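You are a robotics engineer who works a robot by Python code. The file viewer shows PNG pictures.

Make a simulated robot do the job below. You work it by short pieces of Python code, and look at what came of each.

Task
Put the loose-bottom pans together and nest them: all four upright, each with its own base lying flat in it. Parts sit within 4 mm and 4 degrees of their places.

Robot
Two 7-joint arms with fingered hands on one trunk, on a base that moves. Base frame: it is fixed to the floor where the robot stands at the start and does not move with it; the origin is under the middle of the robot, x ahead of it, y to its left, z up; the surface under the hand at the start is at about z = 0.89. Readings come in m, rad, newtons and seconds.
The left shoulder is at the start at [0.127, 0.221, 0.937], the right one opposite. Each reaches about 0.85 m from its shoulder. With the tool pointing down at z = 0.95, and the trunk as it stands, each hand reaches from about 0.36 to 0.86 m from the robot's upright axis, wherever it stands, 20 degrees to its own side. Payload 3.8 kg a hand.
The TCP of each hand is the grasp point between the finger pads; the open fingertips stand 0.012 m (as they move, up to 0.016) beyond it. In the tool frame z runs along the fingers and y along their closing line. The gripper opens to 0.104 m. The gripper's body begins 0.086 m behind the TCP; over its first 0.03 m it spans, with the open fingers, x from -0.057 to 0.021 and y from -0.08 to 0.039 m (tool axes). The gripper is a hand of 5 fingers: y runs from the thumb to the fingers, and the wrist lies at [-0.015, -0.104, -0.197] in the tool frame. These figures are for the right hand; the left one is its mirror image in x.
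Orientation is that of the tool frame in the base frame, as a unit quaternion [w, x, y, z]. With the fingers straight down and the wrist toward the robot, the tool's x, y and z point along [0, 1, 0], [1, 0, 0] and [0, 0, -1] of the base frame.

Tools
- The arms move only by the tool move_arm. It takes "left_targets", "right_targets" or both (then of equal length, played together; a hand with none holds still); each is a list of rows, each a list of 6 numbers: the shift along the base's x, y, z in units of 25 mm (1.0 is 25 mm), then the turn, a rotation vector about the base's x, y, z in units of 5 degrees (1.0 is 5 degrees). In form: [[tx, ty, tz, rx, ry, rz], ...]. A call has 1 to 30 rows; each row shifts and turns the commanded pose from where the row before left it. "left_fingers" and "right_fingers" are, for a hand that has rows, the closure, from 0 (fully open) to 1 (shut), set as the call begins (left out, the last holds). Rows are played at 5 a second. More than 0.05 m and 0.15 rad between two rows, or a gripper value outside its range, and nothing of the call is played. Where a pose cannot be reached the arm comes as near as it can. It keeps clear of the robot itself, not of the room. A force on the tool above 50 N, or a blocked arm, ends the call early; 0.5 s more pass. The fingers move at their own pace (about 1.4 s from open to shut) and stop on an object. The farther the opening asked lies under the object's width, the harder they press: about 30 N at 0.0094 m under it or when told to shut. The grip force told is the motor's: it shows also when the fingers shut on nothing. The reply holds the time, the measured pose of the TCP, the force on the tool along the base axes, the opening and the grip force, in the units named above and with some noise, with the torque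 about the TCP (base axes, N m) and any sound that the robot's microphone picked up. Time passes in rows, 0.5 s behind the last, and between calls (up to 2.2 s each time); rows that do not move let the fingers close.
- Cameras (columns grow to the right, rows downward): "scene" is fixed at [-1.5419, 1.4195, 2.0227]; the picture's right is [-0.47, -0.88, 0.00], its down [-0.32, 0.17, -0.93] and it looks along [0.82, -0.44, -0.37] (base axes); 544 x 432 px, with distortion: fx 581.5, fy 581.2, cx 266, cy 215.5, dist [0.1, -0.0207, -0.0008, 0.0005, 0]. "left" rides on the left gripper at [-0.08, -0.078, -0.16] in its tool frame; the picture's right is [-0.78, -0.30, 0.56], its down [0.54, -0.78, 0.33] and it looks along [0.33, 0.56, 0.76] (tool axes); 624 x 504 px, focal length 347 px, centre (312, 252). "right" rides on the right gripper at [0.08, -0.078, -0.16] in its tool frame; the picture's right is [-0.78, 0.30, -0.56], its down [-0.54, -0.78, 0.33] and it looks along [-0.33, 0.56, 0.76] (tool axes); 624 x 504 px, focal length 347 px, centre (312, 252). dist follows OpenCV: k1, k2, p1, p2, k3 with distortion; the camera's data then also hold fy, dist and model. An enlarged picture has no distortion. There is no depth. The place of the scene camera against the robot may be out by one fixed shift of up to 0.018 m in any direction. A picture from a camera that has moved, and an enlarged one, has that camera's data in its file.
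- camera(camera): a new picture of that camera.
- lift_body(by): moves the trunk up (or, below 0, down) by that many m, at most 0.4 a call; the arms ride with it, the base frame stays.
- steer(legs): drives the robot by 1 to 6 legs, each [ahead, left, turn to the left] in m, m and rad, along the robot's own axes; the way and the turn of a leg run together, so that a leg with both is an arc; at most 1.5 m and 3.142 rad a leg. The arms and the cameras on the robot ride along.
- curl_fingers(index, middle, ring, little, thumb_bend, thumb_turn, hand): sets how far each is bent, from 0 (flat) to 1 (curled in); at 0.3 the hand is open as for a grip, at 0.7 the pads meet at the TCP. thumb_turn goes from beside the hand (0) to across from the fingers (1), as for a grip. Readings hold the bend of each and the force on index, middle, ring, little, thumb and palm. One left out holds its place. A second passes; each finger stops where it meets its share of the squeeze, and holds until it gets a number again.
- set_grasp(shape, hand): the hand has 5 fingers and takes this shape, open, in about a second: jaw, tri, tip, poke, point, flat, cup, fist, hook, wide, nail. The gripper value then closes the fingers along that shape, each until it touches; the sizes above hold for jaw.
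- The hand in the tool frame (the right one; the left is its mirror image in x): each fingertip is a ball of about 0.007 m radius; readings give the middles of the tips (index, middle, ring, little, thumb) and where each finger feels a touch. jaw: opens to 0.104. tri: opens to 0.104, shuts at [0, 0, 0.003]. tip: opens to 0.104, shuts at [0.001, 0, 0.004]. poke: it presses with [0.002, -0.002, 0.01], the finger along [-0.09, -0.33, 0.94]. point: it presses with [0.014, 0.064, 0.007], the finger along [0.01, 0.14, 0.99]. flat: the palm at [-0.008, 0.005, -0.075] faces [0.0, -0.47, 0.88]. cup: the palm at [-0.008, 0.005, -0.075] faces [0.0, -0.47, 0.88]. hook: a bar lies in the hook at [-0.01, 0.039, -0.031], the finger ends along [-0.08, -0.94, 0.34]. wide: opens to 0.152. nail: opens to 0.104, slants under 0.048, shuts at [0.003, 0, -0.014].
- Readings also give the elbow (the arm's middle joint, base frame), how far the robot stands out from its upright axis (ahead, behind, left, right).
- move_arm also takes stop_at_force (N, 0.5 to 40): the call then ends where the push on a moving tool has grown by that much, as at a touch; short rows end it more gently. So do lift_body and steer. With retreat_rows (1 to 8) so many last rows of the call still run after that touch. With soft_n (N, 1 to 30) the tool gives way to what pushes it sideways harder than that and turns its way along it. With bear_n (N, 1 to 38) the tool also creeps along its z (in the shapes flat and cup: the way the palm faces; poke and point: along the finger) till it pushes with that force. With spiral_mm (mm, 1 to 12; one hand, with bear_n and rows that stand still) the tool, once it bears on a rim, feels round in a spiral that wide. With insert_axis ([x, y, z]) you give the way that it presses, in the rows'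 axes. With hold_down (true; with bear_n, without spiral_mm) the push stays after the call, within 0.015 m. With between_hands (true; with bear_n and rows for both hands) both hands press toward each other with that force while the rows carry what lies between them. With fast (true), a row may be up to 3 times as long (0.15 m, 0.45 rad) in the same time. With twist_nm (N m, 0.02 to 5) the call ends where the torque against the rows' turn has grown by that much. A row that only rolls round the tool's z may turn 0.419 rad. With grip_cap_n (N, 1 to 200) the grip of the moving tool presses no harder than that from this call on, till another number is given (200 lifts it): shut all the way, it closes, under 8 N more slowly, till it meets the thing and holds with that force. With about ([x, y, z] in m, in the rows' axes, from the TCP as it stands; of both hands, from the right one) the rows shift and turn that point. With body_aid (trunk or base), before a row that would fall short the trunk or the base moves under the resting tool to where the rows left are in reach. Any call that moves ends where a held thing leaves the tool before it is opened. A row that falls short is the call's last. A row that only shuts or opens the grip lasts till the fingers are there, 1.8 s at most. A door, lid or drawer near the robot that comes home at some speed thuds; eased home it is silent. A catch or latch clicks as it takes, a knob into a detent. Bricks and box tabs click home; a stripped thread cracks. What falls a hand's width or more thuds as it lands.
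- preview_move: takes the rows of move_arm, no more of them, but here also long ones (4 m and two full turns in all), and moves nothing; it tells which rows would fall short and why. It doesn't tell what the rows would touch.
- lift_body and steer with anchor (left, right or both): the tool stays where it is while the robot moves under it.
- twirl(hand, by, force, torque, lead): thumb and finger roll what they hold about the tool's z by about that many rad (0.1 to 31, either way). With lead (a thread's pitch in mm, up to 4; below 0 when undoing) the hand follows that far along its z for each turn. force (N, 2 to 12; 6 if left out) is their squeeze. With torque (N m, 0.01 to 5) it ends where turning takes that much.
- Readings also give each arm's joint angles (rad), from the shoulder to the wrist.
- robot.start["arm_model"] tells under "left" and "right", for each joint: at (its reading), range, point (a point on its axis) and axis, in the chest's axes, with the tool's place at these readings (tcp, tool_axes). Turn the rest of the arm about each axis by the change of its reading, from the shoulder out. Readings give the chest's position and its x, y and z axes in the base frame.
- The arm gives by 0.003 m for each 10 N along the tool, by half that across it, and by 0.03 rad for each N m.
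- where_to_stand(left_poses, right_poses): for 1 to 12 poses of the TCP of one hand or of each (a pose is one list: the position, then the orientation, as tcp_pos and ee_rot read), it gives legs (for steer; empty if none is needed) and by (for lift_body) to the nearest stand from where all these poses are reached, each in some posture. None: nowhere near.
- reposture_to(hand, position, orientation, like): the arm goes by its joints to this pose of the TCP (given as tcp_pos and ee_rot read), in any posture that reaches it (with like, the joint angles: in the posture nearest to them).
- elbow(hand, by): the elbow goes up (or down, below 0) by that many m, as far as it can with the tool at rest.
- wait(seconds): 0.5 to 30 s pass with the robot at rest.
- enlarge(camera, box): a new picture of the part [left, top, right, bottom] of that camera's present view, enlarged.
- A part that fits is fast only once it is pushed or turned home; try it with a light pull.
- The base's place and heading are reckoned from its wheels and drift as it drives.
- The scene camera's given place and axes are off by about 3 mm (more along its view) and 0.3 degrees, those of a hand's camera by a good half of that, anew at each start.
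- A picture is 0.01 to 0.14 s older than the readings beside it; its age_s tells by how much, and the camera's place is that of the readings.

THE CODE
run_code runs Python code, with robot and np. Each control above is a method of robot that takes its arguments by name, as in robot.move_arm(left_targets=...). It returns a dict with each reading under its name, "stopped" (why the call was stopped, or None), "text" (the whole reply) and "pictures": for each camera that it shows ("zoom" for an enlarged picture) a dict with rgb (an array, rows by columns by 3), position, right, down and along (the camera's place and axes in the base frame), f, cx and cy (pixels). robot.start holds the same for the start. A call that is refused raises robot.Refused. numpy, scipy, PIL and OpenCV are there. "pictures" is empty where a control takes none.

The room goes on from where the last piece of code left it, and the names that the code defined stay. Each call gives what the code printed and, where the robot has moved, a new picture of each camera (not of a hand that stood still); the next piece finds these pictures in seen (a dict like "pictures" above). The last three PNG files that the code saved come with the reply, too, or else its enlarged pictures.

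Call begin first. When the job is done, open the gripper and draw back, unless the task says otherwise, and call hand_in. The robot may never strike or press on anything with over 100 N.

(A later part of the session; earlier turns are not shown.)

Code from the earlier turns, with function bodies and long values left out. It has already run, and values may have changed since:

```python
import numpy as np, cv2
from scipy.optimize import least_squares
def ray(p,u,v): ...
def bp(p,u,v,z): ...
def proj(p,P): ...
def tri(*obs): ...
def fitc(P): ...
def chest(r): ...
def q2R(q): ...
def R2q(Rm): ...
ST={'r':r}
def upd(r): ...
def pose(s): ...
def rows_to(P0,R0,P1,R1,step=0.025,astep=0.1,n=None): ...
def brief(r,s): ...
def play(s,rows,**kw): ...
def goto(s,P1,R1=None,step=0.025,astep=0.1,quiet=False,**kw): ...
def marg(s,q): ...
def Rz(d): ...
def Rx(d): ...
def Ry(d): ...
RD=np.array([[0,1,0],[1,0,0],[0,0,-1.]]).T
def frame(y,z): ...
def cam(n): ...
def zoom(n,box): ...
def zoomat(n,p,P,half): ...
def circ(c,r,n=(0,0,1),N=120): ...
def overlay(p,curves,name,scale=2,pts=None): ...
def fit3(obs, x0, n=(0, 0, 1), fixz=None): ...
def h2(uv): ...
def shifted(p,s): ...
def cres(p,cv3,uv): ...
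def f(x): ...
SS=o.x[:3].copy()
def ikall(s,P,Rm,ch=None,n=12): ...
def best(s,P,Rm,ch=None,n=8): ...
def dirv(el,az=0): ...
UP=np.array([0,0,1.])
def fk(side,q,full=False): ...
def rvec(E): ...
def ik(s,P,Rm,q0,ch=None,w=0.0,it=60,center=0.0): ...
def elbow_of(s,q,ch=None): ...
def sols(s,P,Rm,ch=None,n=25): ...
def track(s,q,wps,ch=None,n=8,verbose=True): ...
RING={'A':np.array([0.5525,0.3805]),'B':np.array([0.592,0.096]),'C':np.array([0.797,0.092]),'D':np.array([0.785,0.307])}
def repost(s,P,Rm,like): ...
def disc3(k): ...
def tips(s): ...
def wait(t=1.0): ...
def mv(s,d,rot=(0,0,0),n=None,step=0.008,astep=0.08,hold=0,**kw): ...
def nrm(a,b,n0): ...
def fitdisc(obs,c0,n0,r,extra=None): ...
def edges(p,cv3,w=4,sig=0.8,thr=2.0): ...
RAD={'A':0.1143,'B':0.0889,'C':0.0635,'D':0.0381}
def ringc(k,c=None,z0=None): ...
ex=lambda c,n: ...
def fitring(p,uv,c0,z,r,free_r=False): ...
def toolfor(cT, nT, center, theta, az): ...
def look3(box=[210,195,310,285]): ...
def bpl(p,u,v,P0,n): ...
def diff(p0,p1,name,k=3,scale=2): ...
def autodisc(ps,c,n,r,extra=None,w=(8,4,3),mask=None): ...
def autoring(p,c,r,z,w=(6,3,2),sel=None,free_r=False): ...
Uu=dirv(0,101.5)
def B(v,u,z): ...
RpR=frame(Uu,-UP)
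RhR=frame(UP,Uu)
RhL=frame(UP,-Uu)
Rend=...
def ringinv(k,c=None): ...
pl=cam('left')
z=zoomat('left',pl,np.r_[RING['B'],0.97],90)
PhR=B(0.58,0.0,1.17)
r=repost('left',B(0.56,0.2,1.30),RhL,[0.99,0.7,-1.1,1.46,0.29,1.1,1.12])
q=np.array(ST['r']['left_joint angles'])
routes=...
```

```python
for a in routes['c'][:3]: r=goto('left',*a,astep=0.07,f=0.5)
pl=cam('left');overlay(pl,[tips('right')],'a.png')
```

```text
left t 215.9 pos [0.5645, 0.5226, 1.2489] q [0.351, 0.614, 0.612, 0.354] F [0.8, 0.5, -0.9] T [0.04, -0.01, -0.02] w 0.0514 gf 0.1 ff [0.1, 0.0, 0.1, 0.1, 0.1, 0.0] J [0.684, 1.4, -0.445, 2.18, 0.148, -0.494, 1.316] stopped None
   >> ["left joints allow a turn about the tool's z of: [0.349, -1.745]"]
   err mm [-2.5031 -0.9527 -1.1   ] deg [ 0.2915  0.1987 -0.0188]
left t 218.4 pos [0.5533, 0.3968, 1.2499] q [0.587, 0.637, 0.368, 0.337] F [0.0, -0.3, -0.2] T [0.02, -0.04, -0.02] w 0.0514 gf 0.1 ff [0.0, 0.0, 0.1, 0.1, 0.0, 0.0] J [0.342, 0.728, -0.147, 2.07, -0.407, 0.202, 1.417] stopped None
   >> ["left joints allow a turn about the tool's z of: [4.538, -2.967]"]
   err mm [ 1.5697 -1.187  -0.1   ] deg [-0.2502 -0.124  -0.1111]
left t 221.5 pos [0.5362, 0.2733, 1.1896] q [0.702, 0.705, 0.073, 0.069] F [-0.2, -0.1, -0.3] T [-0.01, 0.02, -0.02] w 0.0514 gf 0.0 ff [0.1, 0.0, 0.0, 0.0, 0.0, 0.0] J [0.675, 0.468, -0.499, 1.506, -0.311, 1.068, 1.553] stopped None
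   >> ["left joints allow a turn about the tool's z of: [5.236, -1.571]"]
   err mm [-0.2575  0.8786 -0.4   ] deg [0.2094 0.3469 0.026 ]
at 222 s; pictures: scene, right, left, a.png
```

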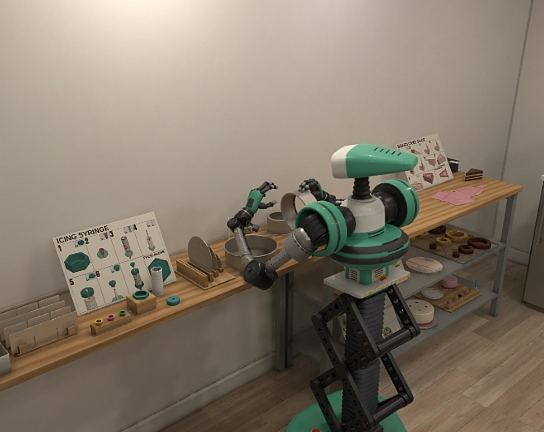

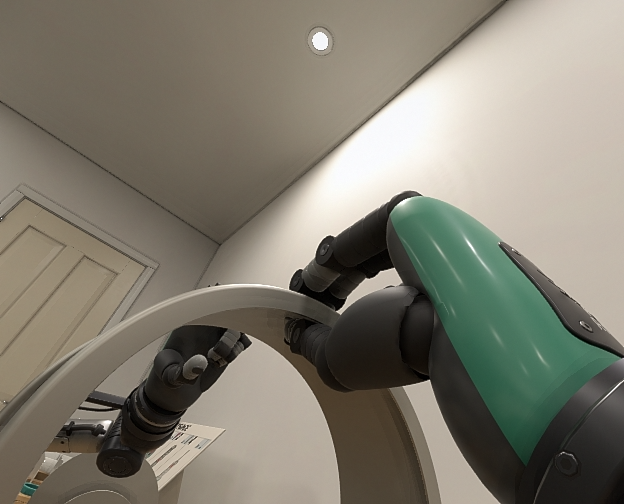

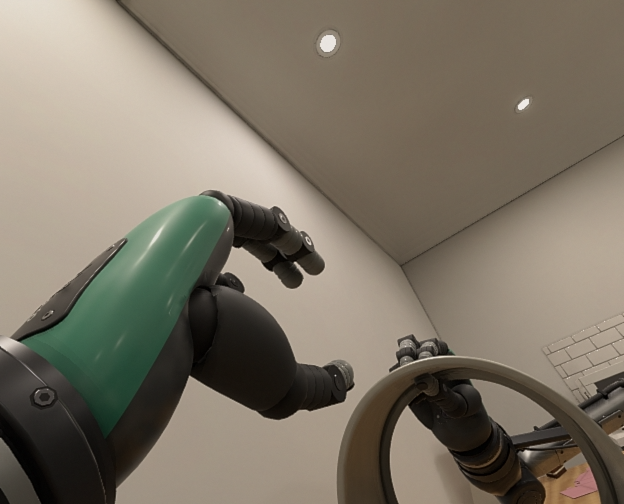

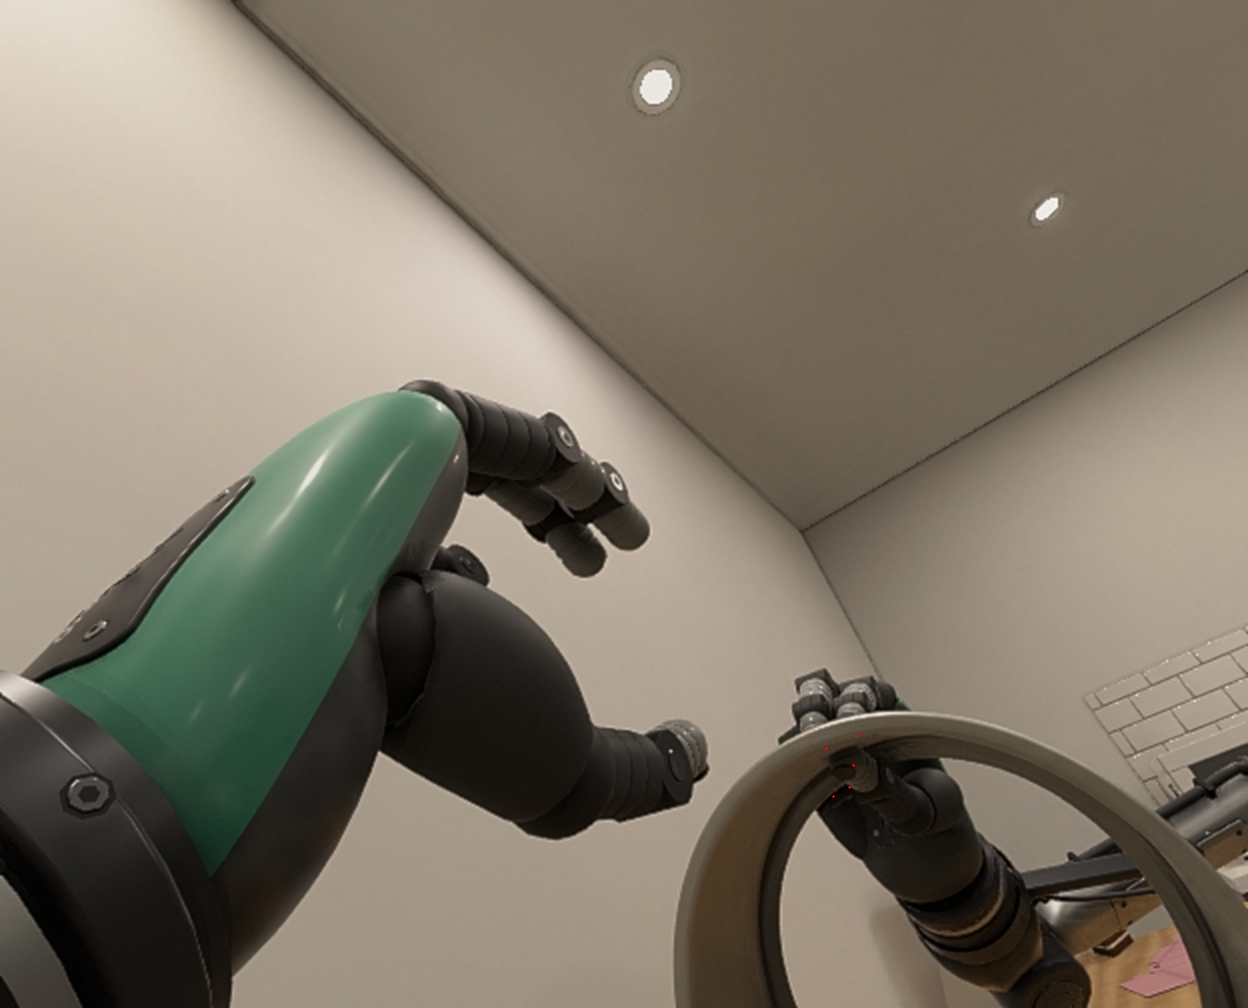

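```python
pr=cam('right')
def fitpan(obs,c0,n0,k,extra=None):
    # c = centre of the ledge face (outer bottom), n = axis toward rim; obs: (p,uv,height,radius)
    def f(x):
        n=nrm(x[3],x[4],n0);e=[]
        for p,uv,h,rr in obs:e+=cres(p,circ(x[:3]+n*h,rr,n,720),uv)
        if extra:e+=extra(x[:3],n)
        return np.array(e)
    o=least_squares(f,np.r_[c0,0,0],x_scale=[.01,.01,.01,.1,.1],loss='soft_l1')
    return o.x[:3],nrm(o.x[3],o.x[4],n0),o.fun
def pancurves(c,n,k): return [circ(c+n*0.0745,RAD[k]+0.008,n),circ(c+n*0.001,RAD[k]-0.011,n)]
Pr,Rr=pose('right')
c0=Pr+Rr@[0,-0.089,-0.025];n0=Rr[:,2]
oL=[(pl,h2([(673,960),(690,860),(740,780),(820,730),(910,712),(1020,738),(1120,795),(1200,860)]),0.0745,0.0969),(pl,h2([(779,950),(790,860),(820,810),(980,765),(1080,820),(1150,900),(1190,990)]),0.001,0.078)]
oR=[(pr,[(40,470),(75,400),(130,345),(190,315),(240,306),(280,309)],0.0,0.078)]
c,n,e=fitpan(oL,c0,n0,'B');print(c,n,np.round(e,1),'tool',Rr.T@(c-Pr),Rr.T@n)
overlay(pl,pancurves(c,n,'B')+pancurves(c0,n0,'B'),'a.png');overlay(pr,pancurves(c,n,'B')+pancurves(c0,n0,'B'),'b.png')
```

```text
[0.5862 0.0736 1.083 ] [-0.229   0.9701 -0.0804] [-0.2 -0.4  0.   0.8 -0.9  0.3  1.  -0.9 -0.4  0.8  0.8 -2.5 -0.3  0.7  0.2] tool [-0.0075 -0.0845 -0.0431] [ 0.0351 -0.0813  0.9961]
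at 222 s; pictures: a.png, b.png
```

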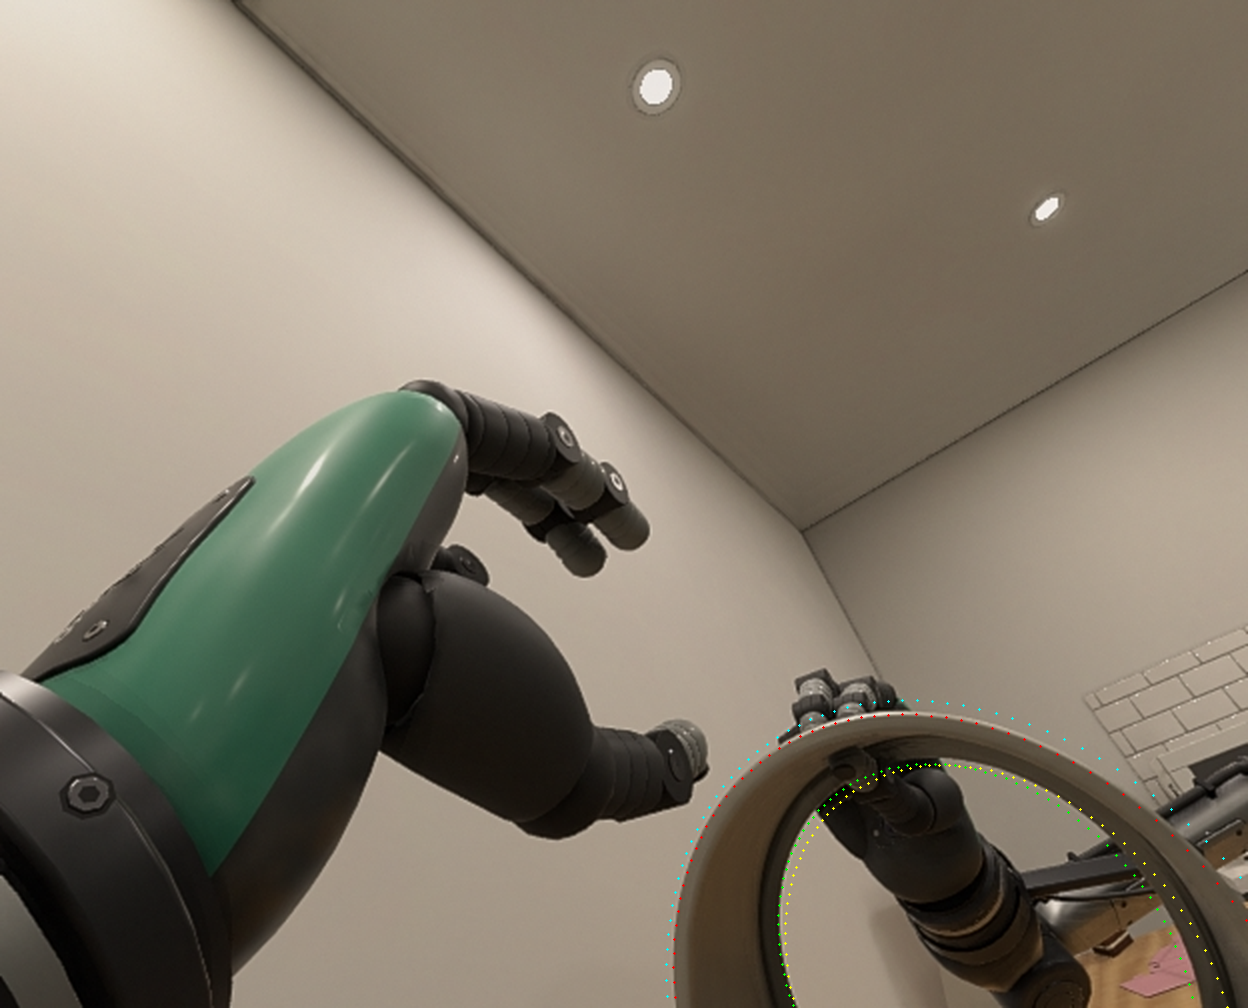

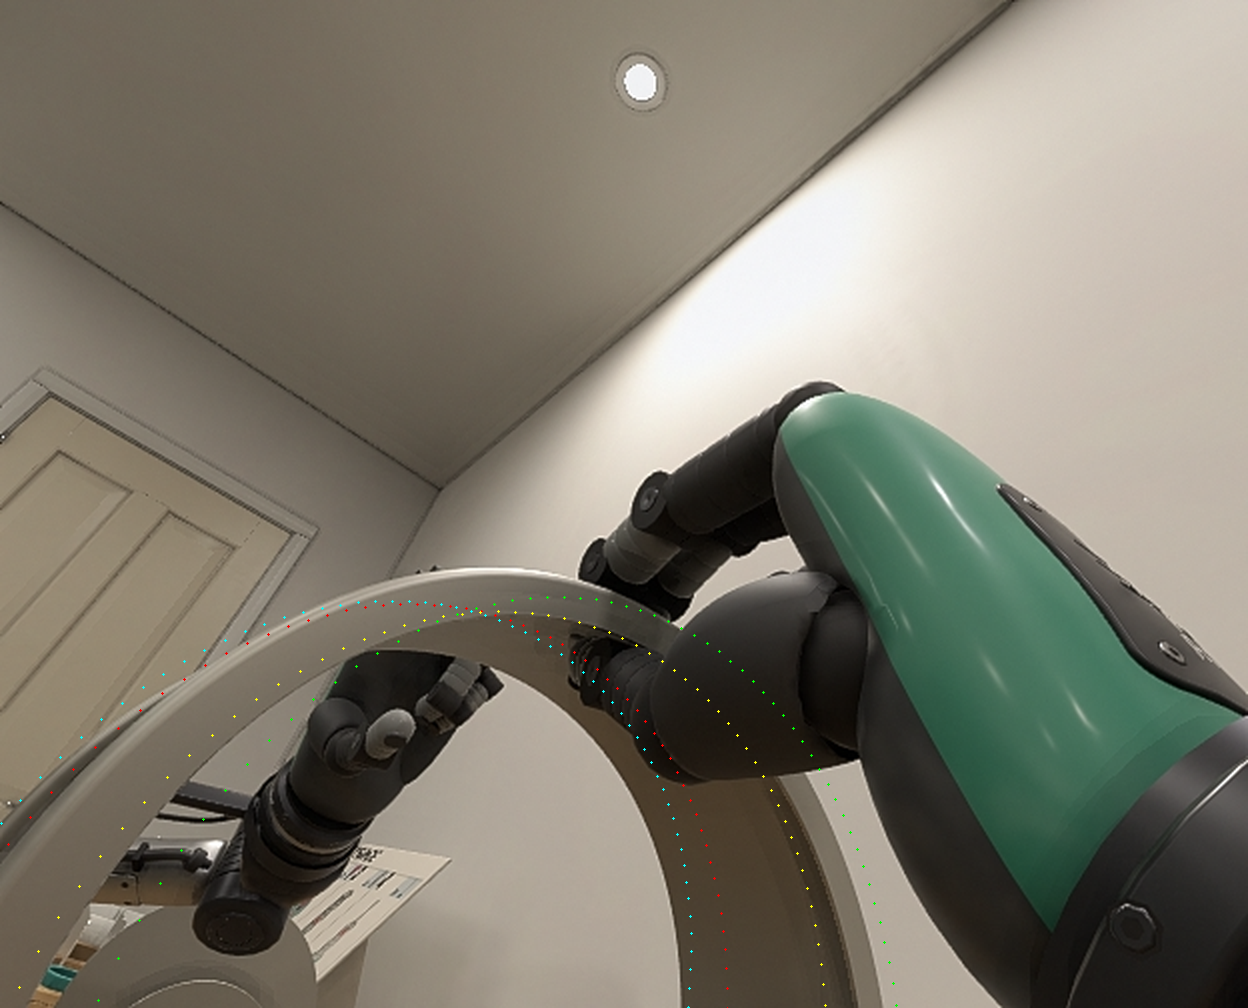

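```python
PhL=Pr+Rr@[0,-0.002,0.031]
r=goto('left',PhL+Uu*0.045,RhL,step=0.012)
pl=cam('left');overlay(pl,pancurves(c0,n0,'B')+[tips('right')],'a.png')
```

```text
left t 223.5 pos [0.5534, 0.1882, 1.1661] q [0.705, 0.703, 0.069, 0.071] F [0.3, -1.5, 0.0] T [-0.05, 0.0, -0.03] w 0.0514 gf 0.0 ff [0.0, 0.1, 0.0, 0.0, 0.1, 0.1] J [0.696, 0.279, -0.59, 1.417, -0.398, 1.014, 1.452] stopped None
   >> ["left joints allow a turn about the tool's z of: [6.283, -4.363]"]
   err mm [-1.5707 -0.501   0.5693] deg [-0.1449 -0.1774 -0.1433]
at 224 s; pictures: scene, left, a.png
```

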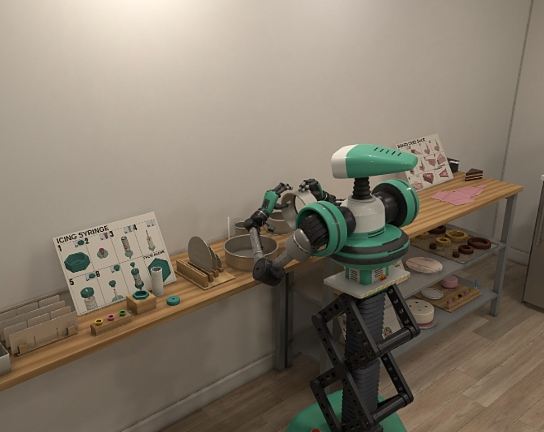

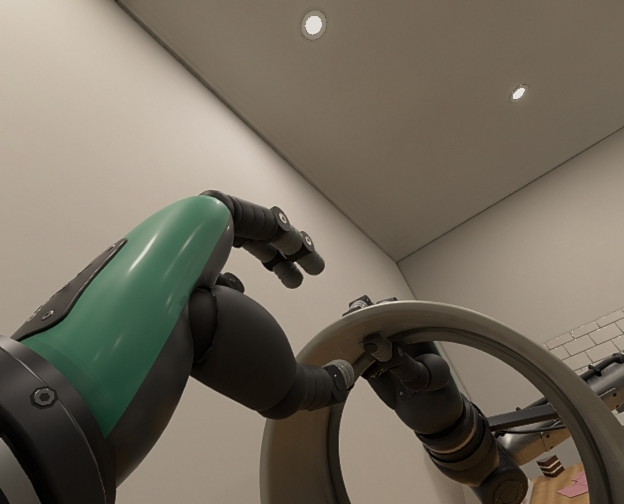

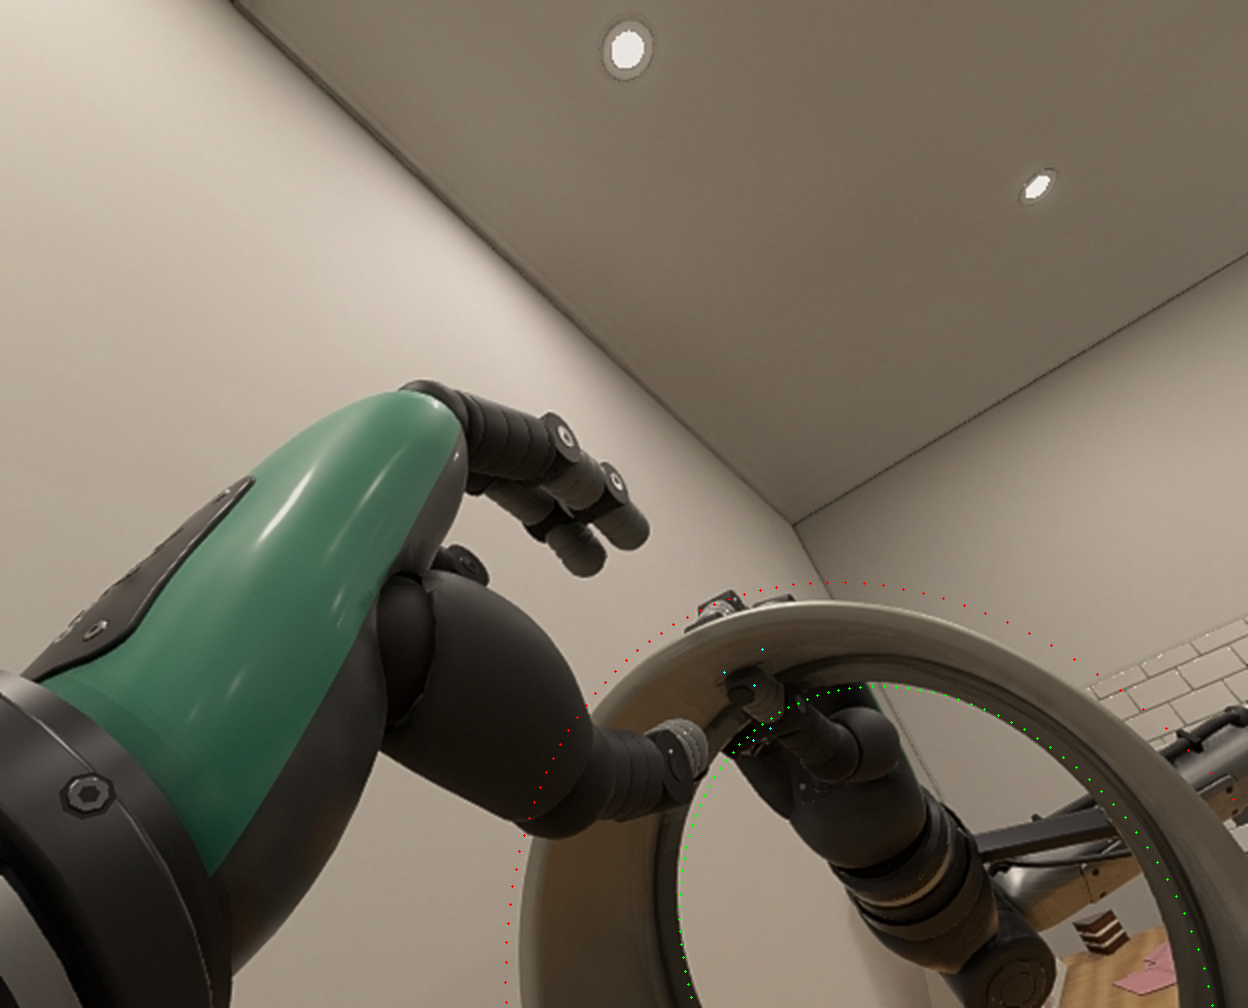

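```python
oL2=[(pl,h2([(520,950),(527,850),(600,700),(690,632),(810,600),(930,616),(1060,675),(1160,750),(1240,850)]),0.0745,0.0969),(pl,h2([(677,900),(690,810),(720,752),(900,684),(1000,722),(1090,800),(1160,900),(1190,990)]),0.001,0.078)]
oR=[(pr,h2([(30,1000),(90,880),(190,770),(330,668),(430,625),(520,612),(600,622),(835,960),(800,830)]),0.0,0.078),(pr,h2([(450,652),(540,688),(620,770),(668,880),(680,980)]),0.074,0.0889)]
for nm,o in [('L',oL+oL2),('R',oR),('all',oL+oL2+oR)]:
    c,n,e=fitpan(o,c0,n0,'B');print(nm,np.round(e,1),'tool',Rr.T@(c-Pr),Rr.T@n)
    top=c+n*0.056+frame(UP,n)[:,1]*0.0895;print('  wall point',Rr.T@(top-Pr))
```

```text
L [ 0.9  0.4  0.4  0.8 -1.   0.4  1.8  0.7 -1.1  0.4  0.7 -1.1  2.1  4.3  5.3  1.1 -0.7 -0.7 -0.1 -0.7 -0.6 -0.7 -1.4  0.3  0.2  0.1 -0.5 -1.1 -0.2
  0.8 -1.9 -4.2] tool [-0.0047 -0.085  -0.037 ] [ 0.0149 -0.0927  0.9956]
  wall point [-0.0042 -0.0011  0.027 ]
R [-0.2  1.4 -0.2 -1.2 -0.5  0.3  1.5 -0.9  0.3 -0.  -0.1 -0.4  0.4  0.1] tool [-0.0017 -0.0886 -0.0303] [-0.0033 -0.0805  0.9967]
  wall point [-0.0023 -0.0039  0.0327]
all [ 2.2  0.6 -0.3 -0.5 -2.3 -0.5  1.6  1.5 -0.6 -0.2 -0.4 -1.8  2.4  6.   8.8  3.8  1.4  0.3  0.2 -0.8 -0.6 -0.2 -0.2  2.4  1.3  0.6 -0.4 -1.3  0.2
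  2.1  0.8 -0.   2.8  3.6  1.3 -0.7 -0.8 -0.5  0.4 -2.4 -1.  -0.  -0.1 -0.4  0.2 -0.3] tool [-0.0033 -0.0868 -0.0313] [ 0.0084 -0.0995  0.995 ]
  wall point [-0.0031 -0.0033  0.0333]
at 224 s; pictures: none, as the robot has not moved
```

```python
PhL=Pr+Rr@[-0.002,-0.003,0.030]
r=goto('left',PhL,RhL,step=0.006,stop_at_force=4)
r=play('left',[[0]*6]*8,f=1.0);brief(r,'left');brief(r,'right');print(r['left_fingertips'],r['right_fingertips'])
```

```text
left t 225.8 pos [0.5673, 0.144, 1.1641] q [0.704, 0.703, 0.069, 0.07] F [0.4, -0.5, -0.3] T [0.03, 0.0, -0.01] w 0.0514 gf 0.0 ff [0.1, 0.0, 0.0, 0.0, 0.0, 0.0] J [0.737, 0.18, -0.639, 1.34, -0.422, 0.981, 1.403] stopped None
   >> ["left joints allow a turn about the tool's z of: [6.283, -4.363]"]
   err mm [ 1.1967 -0.0169 -0.4385] deg [-0.0725 -0.0888 -0.2159]
left t 229.2 pos [0.5665, 0.1446, 1.1651] q [0.705, 0.702, 0.068, 0.071] F [-0.3, -1.0, 1.0] T [-0.06, 0.0, 0.0] w 0.0 gf 30.4 ff [13.3, 15.1, 0.0, 0.0, 27.2, 0.0] J [0.738, 0.176, -0.639, 1.339, -0.421, 0.981, 1.401] stopped None
   >> ["left joints allow a turn about the tool's z of: [6.283, -4.363]"]
right t 229.2 pos [0.5698, 0.1145, 1.1675] q [-0.068, -0.071, 0.703, 0.704] F [0.4, -0.1, -2.9] T [0.02, 0.02, 0.03] w 0.0003 gf 30.2 ff [12.8, 11.8, 0.0, 0.0, 27.7, 0.0] J [1.018, 0.925, -1.138, 1.4, 0.382, 1.328, 1.19] stopped None
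   >> ["left joints allow a turn about the tool's z of: [6.283, -4.363]"]
[[-0.0079, 0.0057, 0.0035], [0.0081, 0.0035, 0.004], [0.0248, -0.0061, -0.0645], [0.0364, -0.0054, -0.0696], [-0.0001, -0.0066, 0.0019]] [[0.008, 0.0038, 0.003], [-0.0093, 0.0038, 0.0019], [-0.0252, -0.0044, -0.0658], [-0.0365, -0.0048, -0.0701], [-0.0004, -0.0059, 0.0021]]
at 229 s; pictures: scene, right, left
```

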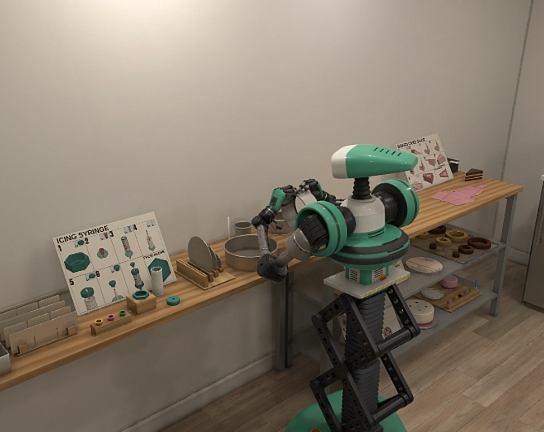

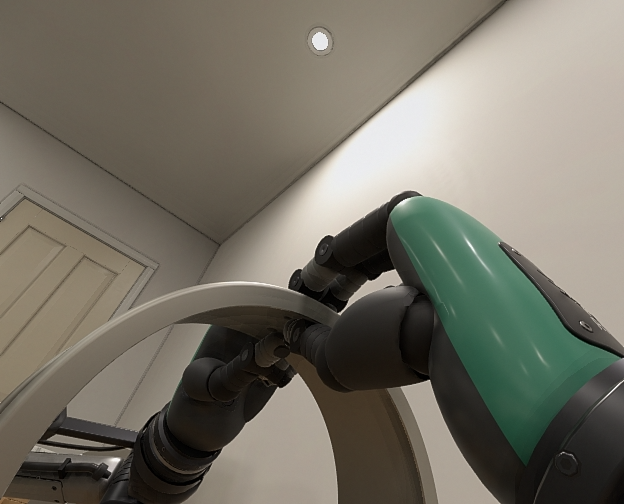

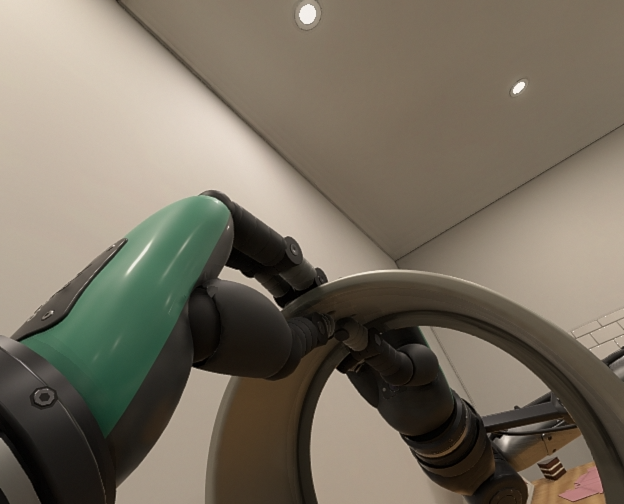

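```python
r=play('right',[[0]*6]*6,f=0.5);brief(r,'right');brief(r,'left')
r=mv('right',-Uu*0.07,step=0.01,stop_at_force=4)
brief(r,'left')
w=[(B(0.56,-0.16,1.22),frame(UP,Uu-0.5*UP)),(B(0.54,-0.22,1.25),Rz(70)@RD)]
track('right',np.array(ST['r']['right_joint angles']),w)
```

```text
right t 231.8 pos [0.5698, 0.1143, 1.168] q [-0.066, -0.07, 0.703, 0.704] F [-0.3, 0.3, -1.0] T [0.01, 0.0, 0.02] w 0.0522 gf 0.0 ff [0.0, 0.0, 0.1, 0.0, 0.1, 0.0] J [1.018, 0.927, -1.136, 1.401, 0.382, 1.328, 1.19] stopped None
   >> ["right joints allow a turn about the tool's z of: [1.571, -5.061]"]
left t 231.8 pos [0.5675, 0.1449, 1.1637] q [0.704, 0.703, 0.069, 0.072] F [-0.3, -0.3, 0.2] T [0.0, 0.01, 0.0] w 0.0 gf 29.7 ff [13.2, 14.2, 0.0, 0.0, 29.2, 0.0] J [0.738, 0.178, -0.641, 1.34, -0.422, 0.979, 1.403] stopped None
   >> ["right joints allow a turn about the tool's z of: [1.571, -5.061]"]
right t 235.1 pos [0.5833, 0.0488, 1.1679] q [-0.067, -0.071, 0.703, 0.704] F [-0.1, -1.0, 0.3] T [-0.01, 0.01, 0.0] w 0.0522 gf 0.1 ff [0.1, 0.1, 0.0, 0.0, 0.0, 0.0] J [1.012, 0.99, -1.11, 1.283, 0.386, 1.484, 1.283] stopped None
   >> ["right joints allow a turn about the tool's z of: [1.571, -0.873]"]
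left t 235.1 pos [0.5675, 0.1448, 1.1637] q [0.704, 0.703, 0.069, 0.072] F [-0.1, 0.5, 0.4] T [0.03, 0.01, -0.01] w 0.0 gf 30.3 ff [12.6, 15.0, 0.1, 0.1, 29.4, 0.1] J [0.738, 0.178, -0.641, 1.34, -0.422, 0.979, 1.403] stopped None
   >> ["right joints allow a turn about the tool's z of: [1.571, -0.873]"]
    [ 1.28  1.2  -1.09  1.22  0.01  1.57  1.66] marg 0.44 err 0.0 jump 0.05 elb [ 0.3129 -0.2929  1.19  ]
    [ 1.89  1.27 -1.22  1.5  -1.1   1.66  2.53] marg 0.35 err 0.0 jump 0.15 elb [ 0.2957 -0.3043  1.2616]
at 235 s; pictures: scene, right, left
```

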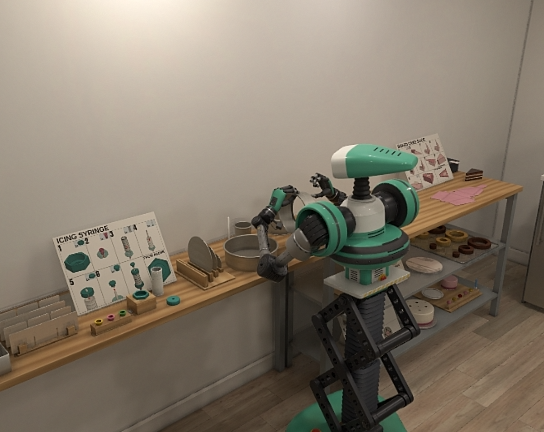

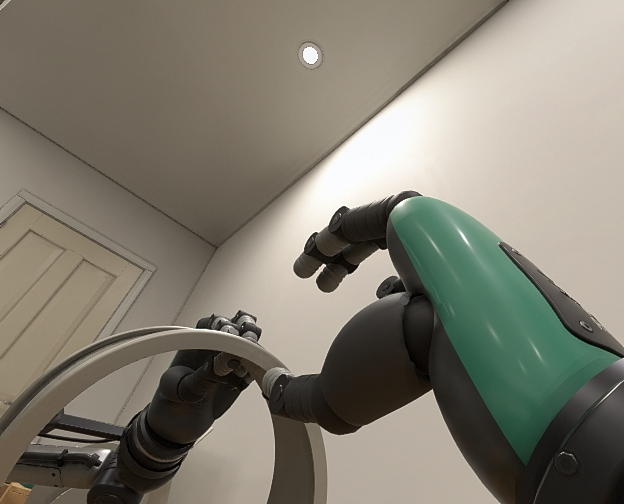

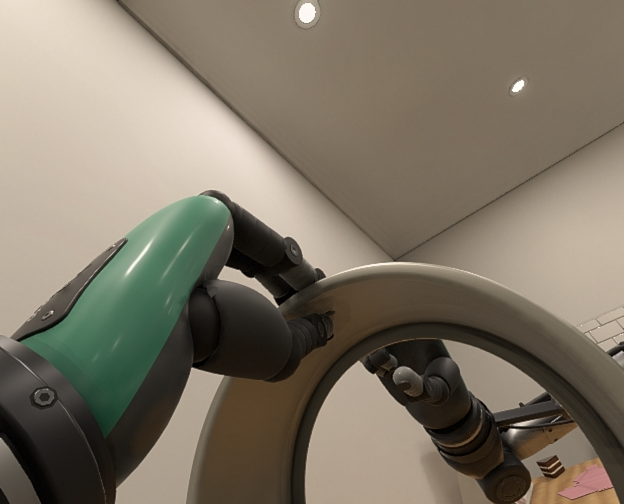

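```python
for a in w: r=goto('right',*a,quiet=True)
brief(r,'right')
RING['A']=np.array([0.554,0.378])
def ytilt(azy,tilt):
    # tool y points (horizontally) to azimuth azy; z is down, leaned toward +y by tilt degrees
    h=dirv(0,azy);return frame(h+UP*0.01,-UP*np.cos(np.radians(tilt))+h*np.sin(np.radians(tilt)))
azy=-60
Rup=ytilt(azy,17)
cA3=np.r_[RING['A'],0]
wl=[(B(0.59,0.06,1.17),ytilt(-78.5,45)),(cA3+dirv(0,azy)*0.078+UP*1.07,Rup)]
track('left',np.array(ST['r']['left_joint angles']),wl+[(cA3+dirv(0,azy)*0.078+UP*0.95,Rup),(cA3+dirv(0,azy)*0.078+UP*0.95,ytilt(azy,-5))])
for a in wl: r=goto('left',*a,step=0.012,astep=0.05)
print(r['left_fingertips'])
```

```text
right t 239.4 pos [0.5727, -0.1065, 1.2509] q [-0.002, 0.171, 0.985, 0.003] F [0.6, 0.2, 0.0] T [0.0, 0.03, -0.01] w 0.0522 gf 0.1 ff [0.0, 0.1, 0.1, 0.0, 0.0, 0.0] J [1.833, 1.26, -1.155, 1.494, -1.108, 1.669, 2.532] stopped None
   >> ["right joints allow a turn about the tool's z of: [0.349, -0.698]"]
    [ 1.34  0.58 -1.13  1.51 -0.72  0.82  2.06] marg 0.65 err 0.0 jump 0.1 elb [0.2644 0.5559 1.1627]
    [ 1.61  0.78 -1.53  1.53 -1.01  0.8   2.4 ] marg 0.6 err 0.0 jump 0.05 elb [0.2312 0.5983 1.2215]
    [ 1.4   0.74 -1.57  1.45 -1.    0.66  2.2 ] marg 0.62 err 0.0 jump 0.03 elb [0.2335 0.5895 1.1703]
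    [ 1.61  0.55 -1.74  1.34 -1.25  0.9   2.56] marg 0.44 err 0.0 jump 0.06 elb [0.2785 0.549  1.2142]
left t 243.9 pos [0.5666, 0.1748, 1.1707] q [0.377, 0.921, 0.094, 0.041] F [-0.8, -0.1, -2.2] T [-0.09, -0.04, 0.01] w 0.0 gf 30.1 ff [12.6, 15.0, 0.1, 0.0, 29.0, 0.1] J [1.302, 0.56, -1.061, 1.522, -0.812, 0.843, 2.121] stopped None
   >> ["left joints allow a turn about the tool's z of: [5.411, -0.524]"]
   err mm [ 0.4065 -1.6226  0.7   ] deg [ 0.4947 -0.1697  0.2652]
left t 247.4 pos [0.591, 0.3121, 1.0695] q [0.144, 0.954, 0.258, 0.04] F [0.0, 0.4, -1.9] T [-0.16, -0.07, 0.0] w 0.0 gf 29.8 ff [12.8, 14.9, 0.0, 0.0, 28.8, 0.0] J [1.48, 0.778, -1.34, 1.541, -1.155, 0.876, 2.47] stopped None
   >> ["left joints allow a turn about the tool's z of: [1.745, -0.349]"]
   err mm [-2.    1.65 -0.5 ] deg [-0.1136 -0.1997  0.2835]
[[-0.0078, 0.0034, 0.0032], [0.0092, 0.0027, 0.0033], [0.0249, -0.0039, -0.066], [0.037, -0.0061, -0.0713], [0.0024, -0.0084, 0.0015]]
at 247 s; pictures: scene, right, left
```

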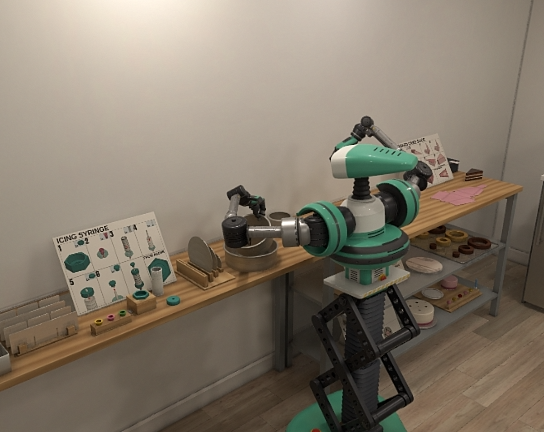

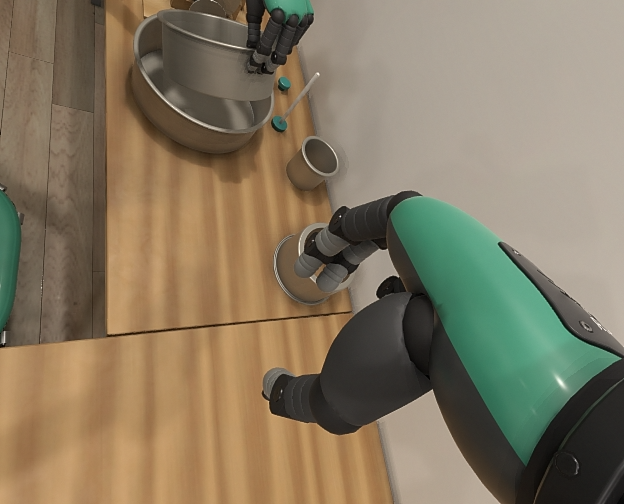

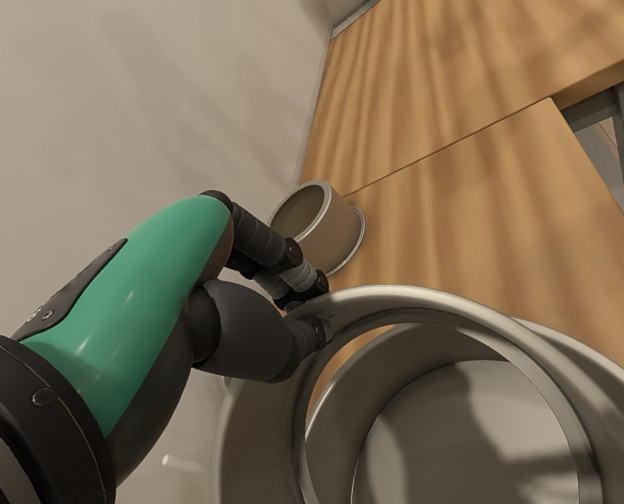

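```python
azy=-50
Pq=cA3+dirv(0,azy)*0.080+UP*1.075
track('left',np.array(ST['r']['left_joint angles']),[(Pq+[0,0,0.02],ytilt(-60,0)),(Pq,ytilt(azy,-14)),(Pq-[0,0,0.125],ytilt(azy,-14))])
r=goto('left',Pq+[0,0,0.02],ytilt(-60,0),step=0.008,astep=0.04,quiet=True)
r=goto('left',Pq,ytilt(azy,-14),step=0.008,astep=0.04)
wr=(B(0.55,0.02,1.22),Rz(75)@RD)
track('right',np.array(ST['r']['right_joint angles']),[wr])
r=goto('right',*wr)
pl=cam('left');pr=cam('right');zr=zoomat('right',pr,np.r_[RING['A'],1.0],120);ps=shifted(zoom('scene',[205,190,305,280]),SS)
overlay(pl,[],'a.png');overlay(zr,[],'b.png');overlay(ps,[],'c.png')
```

```text
[ 1.74  0.58 -1.52  1.32 -1.19  1.13  2.58] marg 0.42 err 0.0 jump 0.04 elb [0.2724 0.5571 1.25  ]
    [ 1.85  0.44 -1.7   1.23 -1.26  1.21  2.83] marg 0.17 err 0.0 jump 0.03 elb [0.2924 0.5224 1.2769]
    [ 1.65  0.44 -1.76  1.24 -1.37  1.02  2.82] marg 0.17 err 0.0 jump 0.03 elb [0.2976 0.5236 1.2201]
left t 251.6 pos [0.6057, 0.3169, 1.0771] q [-0.114, 0.933, 0.338, -0.041] F [0.3, -0.3, -2.1] T [-0.13, -0.12, -0.01] w 0.0 gf 30.2 ff [13.5, 15.5, 0.0, 0.0, 28.8, 0.0] J [1.768, 0.447, -1.566, 1.234, -1.365, 1.281, 2.845] stopped None
   >> ["left joints allow a turn about the tool's z of: [0.698, 0.0]"]
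   err mm [0.277  0.1836 2.1   ] deg [-0.0402 -0.0753 -0.1758]
    [ 1.98  0.92 -1.43  1.76 -1.15  1.3   2.94] marg 0.06 err 0.0 jump 0.07 elb [ 0.361  -0.2347  1.2939]
right t 254.3 pos [0.5348, 0.1276, 1.22] q [0.0, 0.133, 0.991, -0.001] F [0.8, -0.2, 0.7] T [0.03, 0.01, -0.01] w 0.0522 gf 0.2 ff [0.0, 0.0, 0.1, 0.0, 0.0, 0.1] J [1.803, 0.909, -1.232, 1.773, -1.253, 1.37, 2.981] stopped None
   >> ["right joints allow a turn about the tool's z of: [0.0, -1.571]"]
   err mm [-0.1712 -1.6509  0.    ] deg [-0.1136  0.015  -0.2877]
at 254 s; pictures: scene, right, left, a.png, b.png, c.png
```

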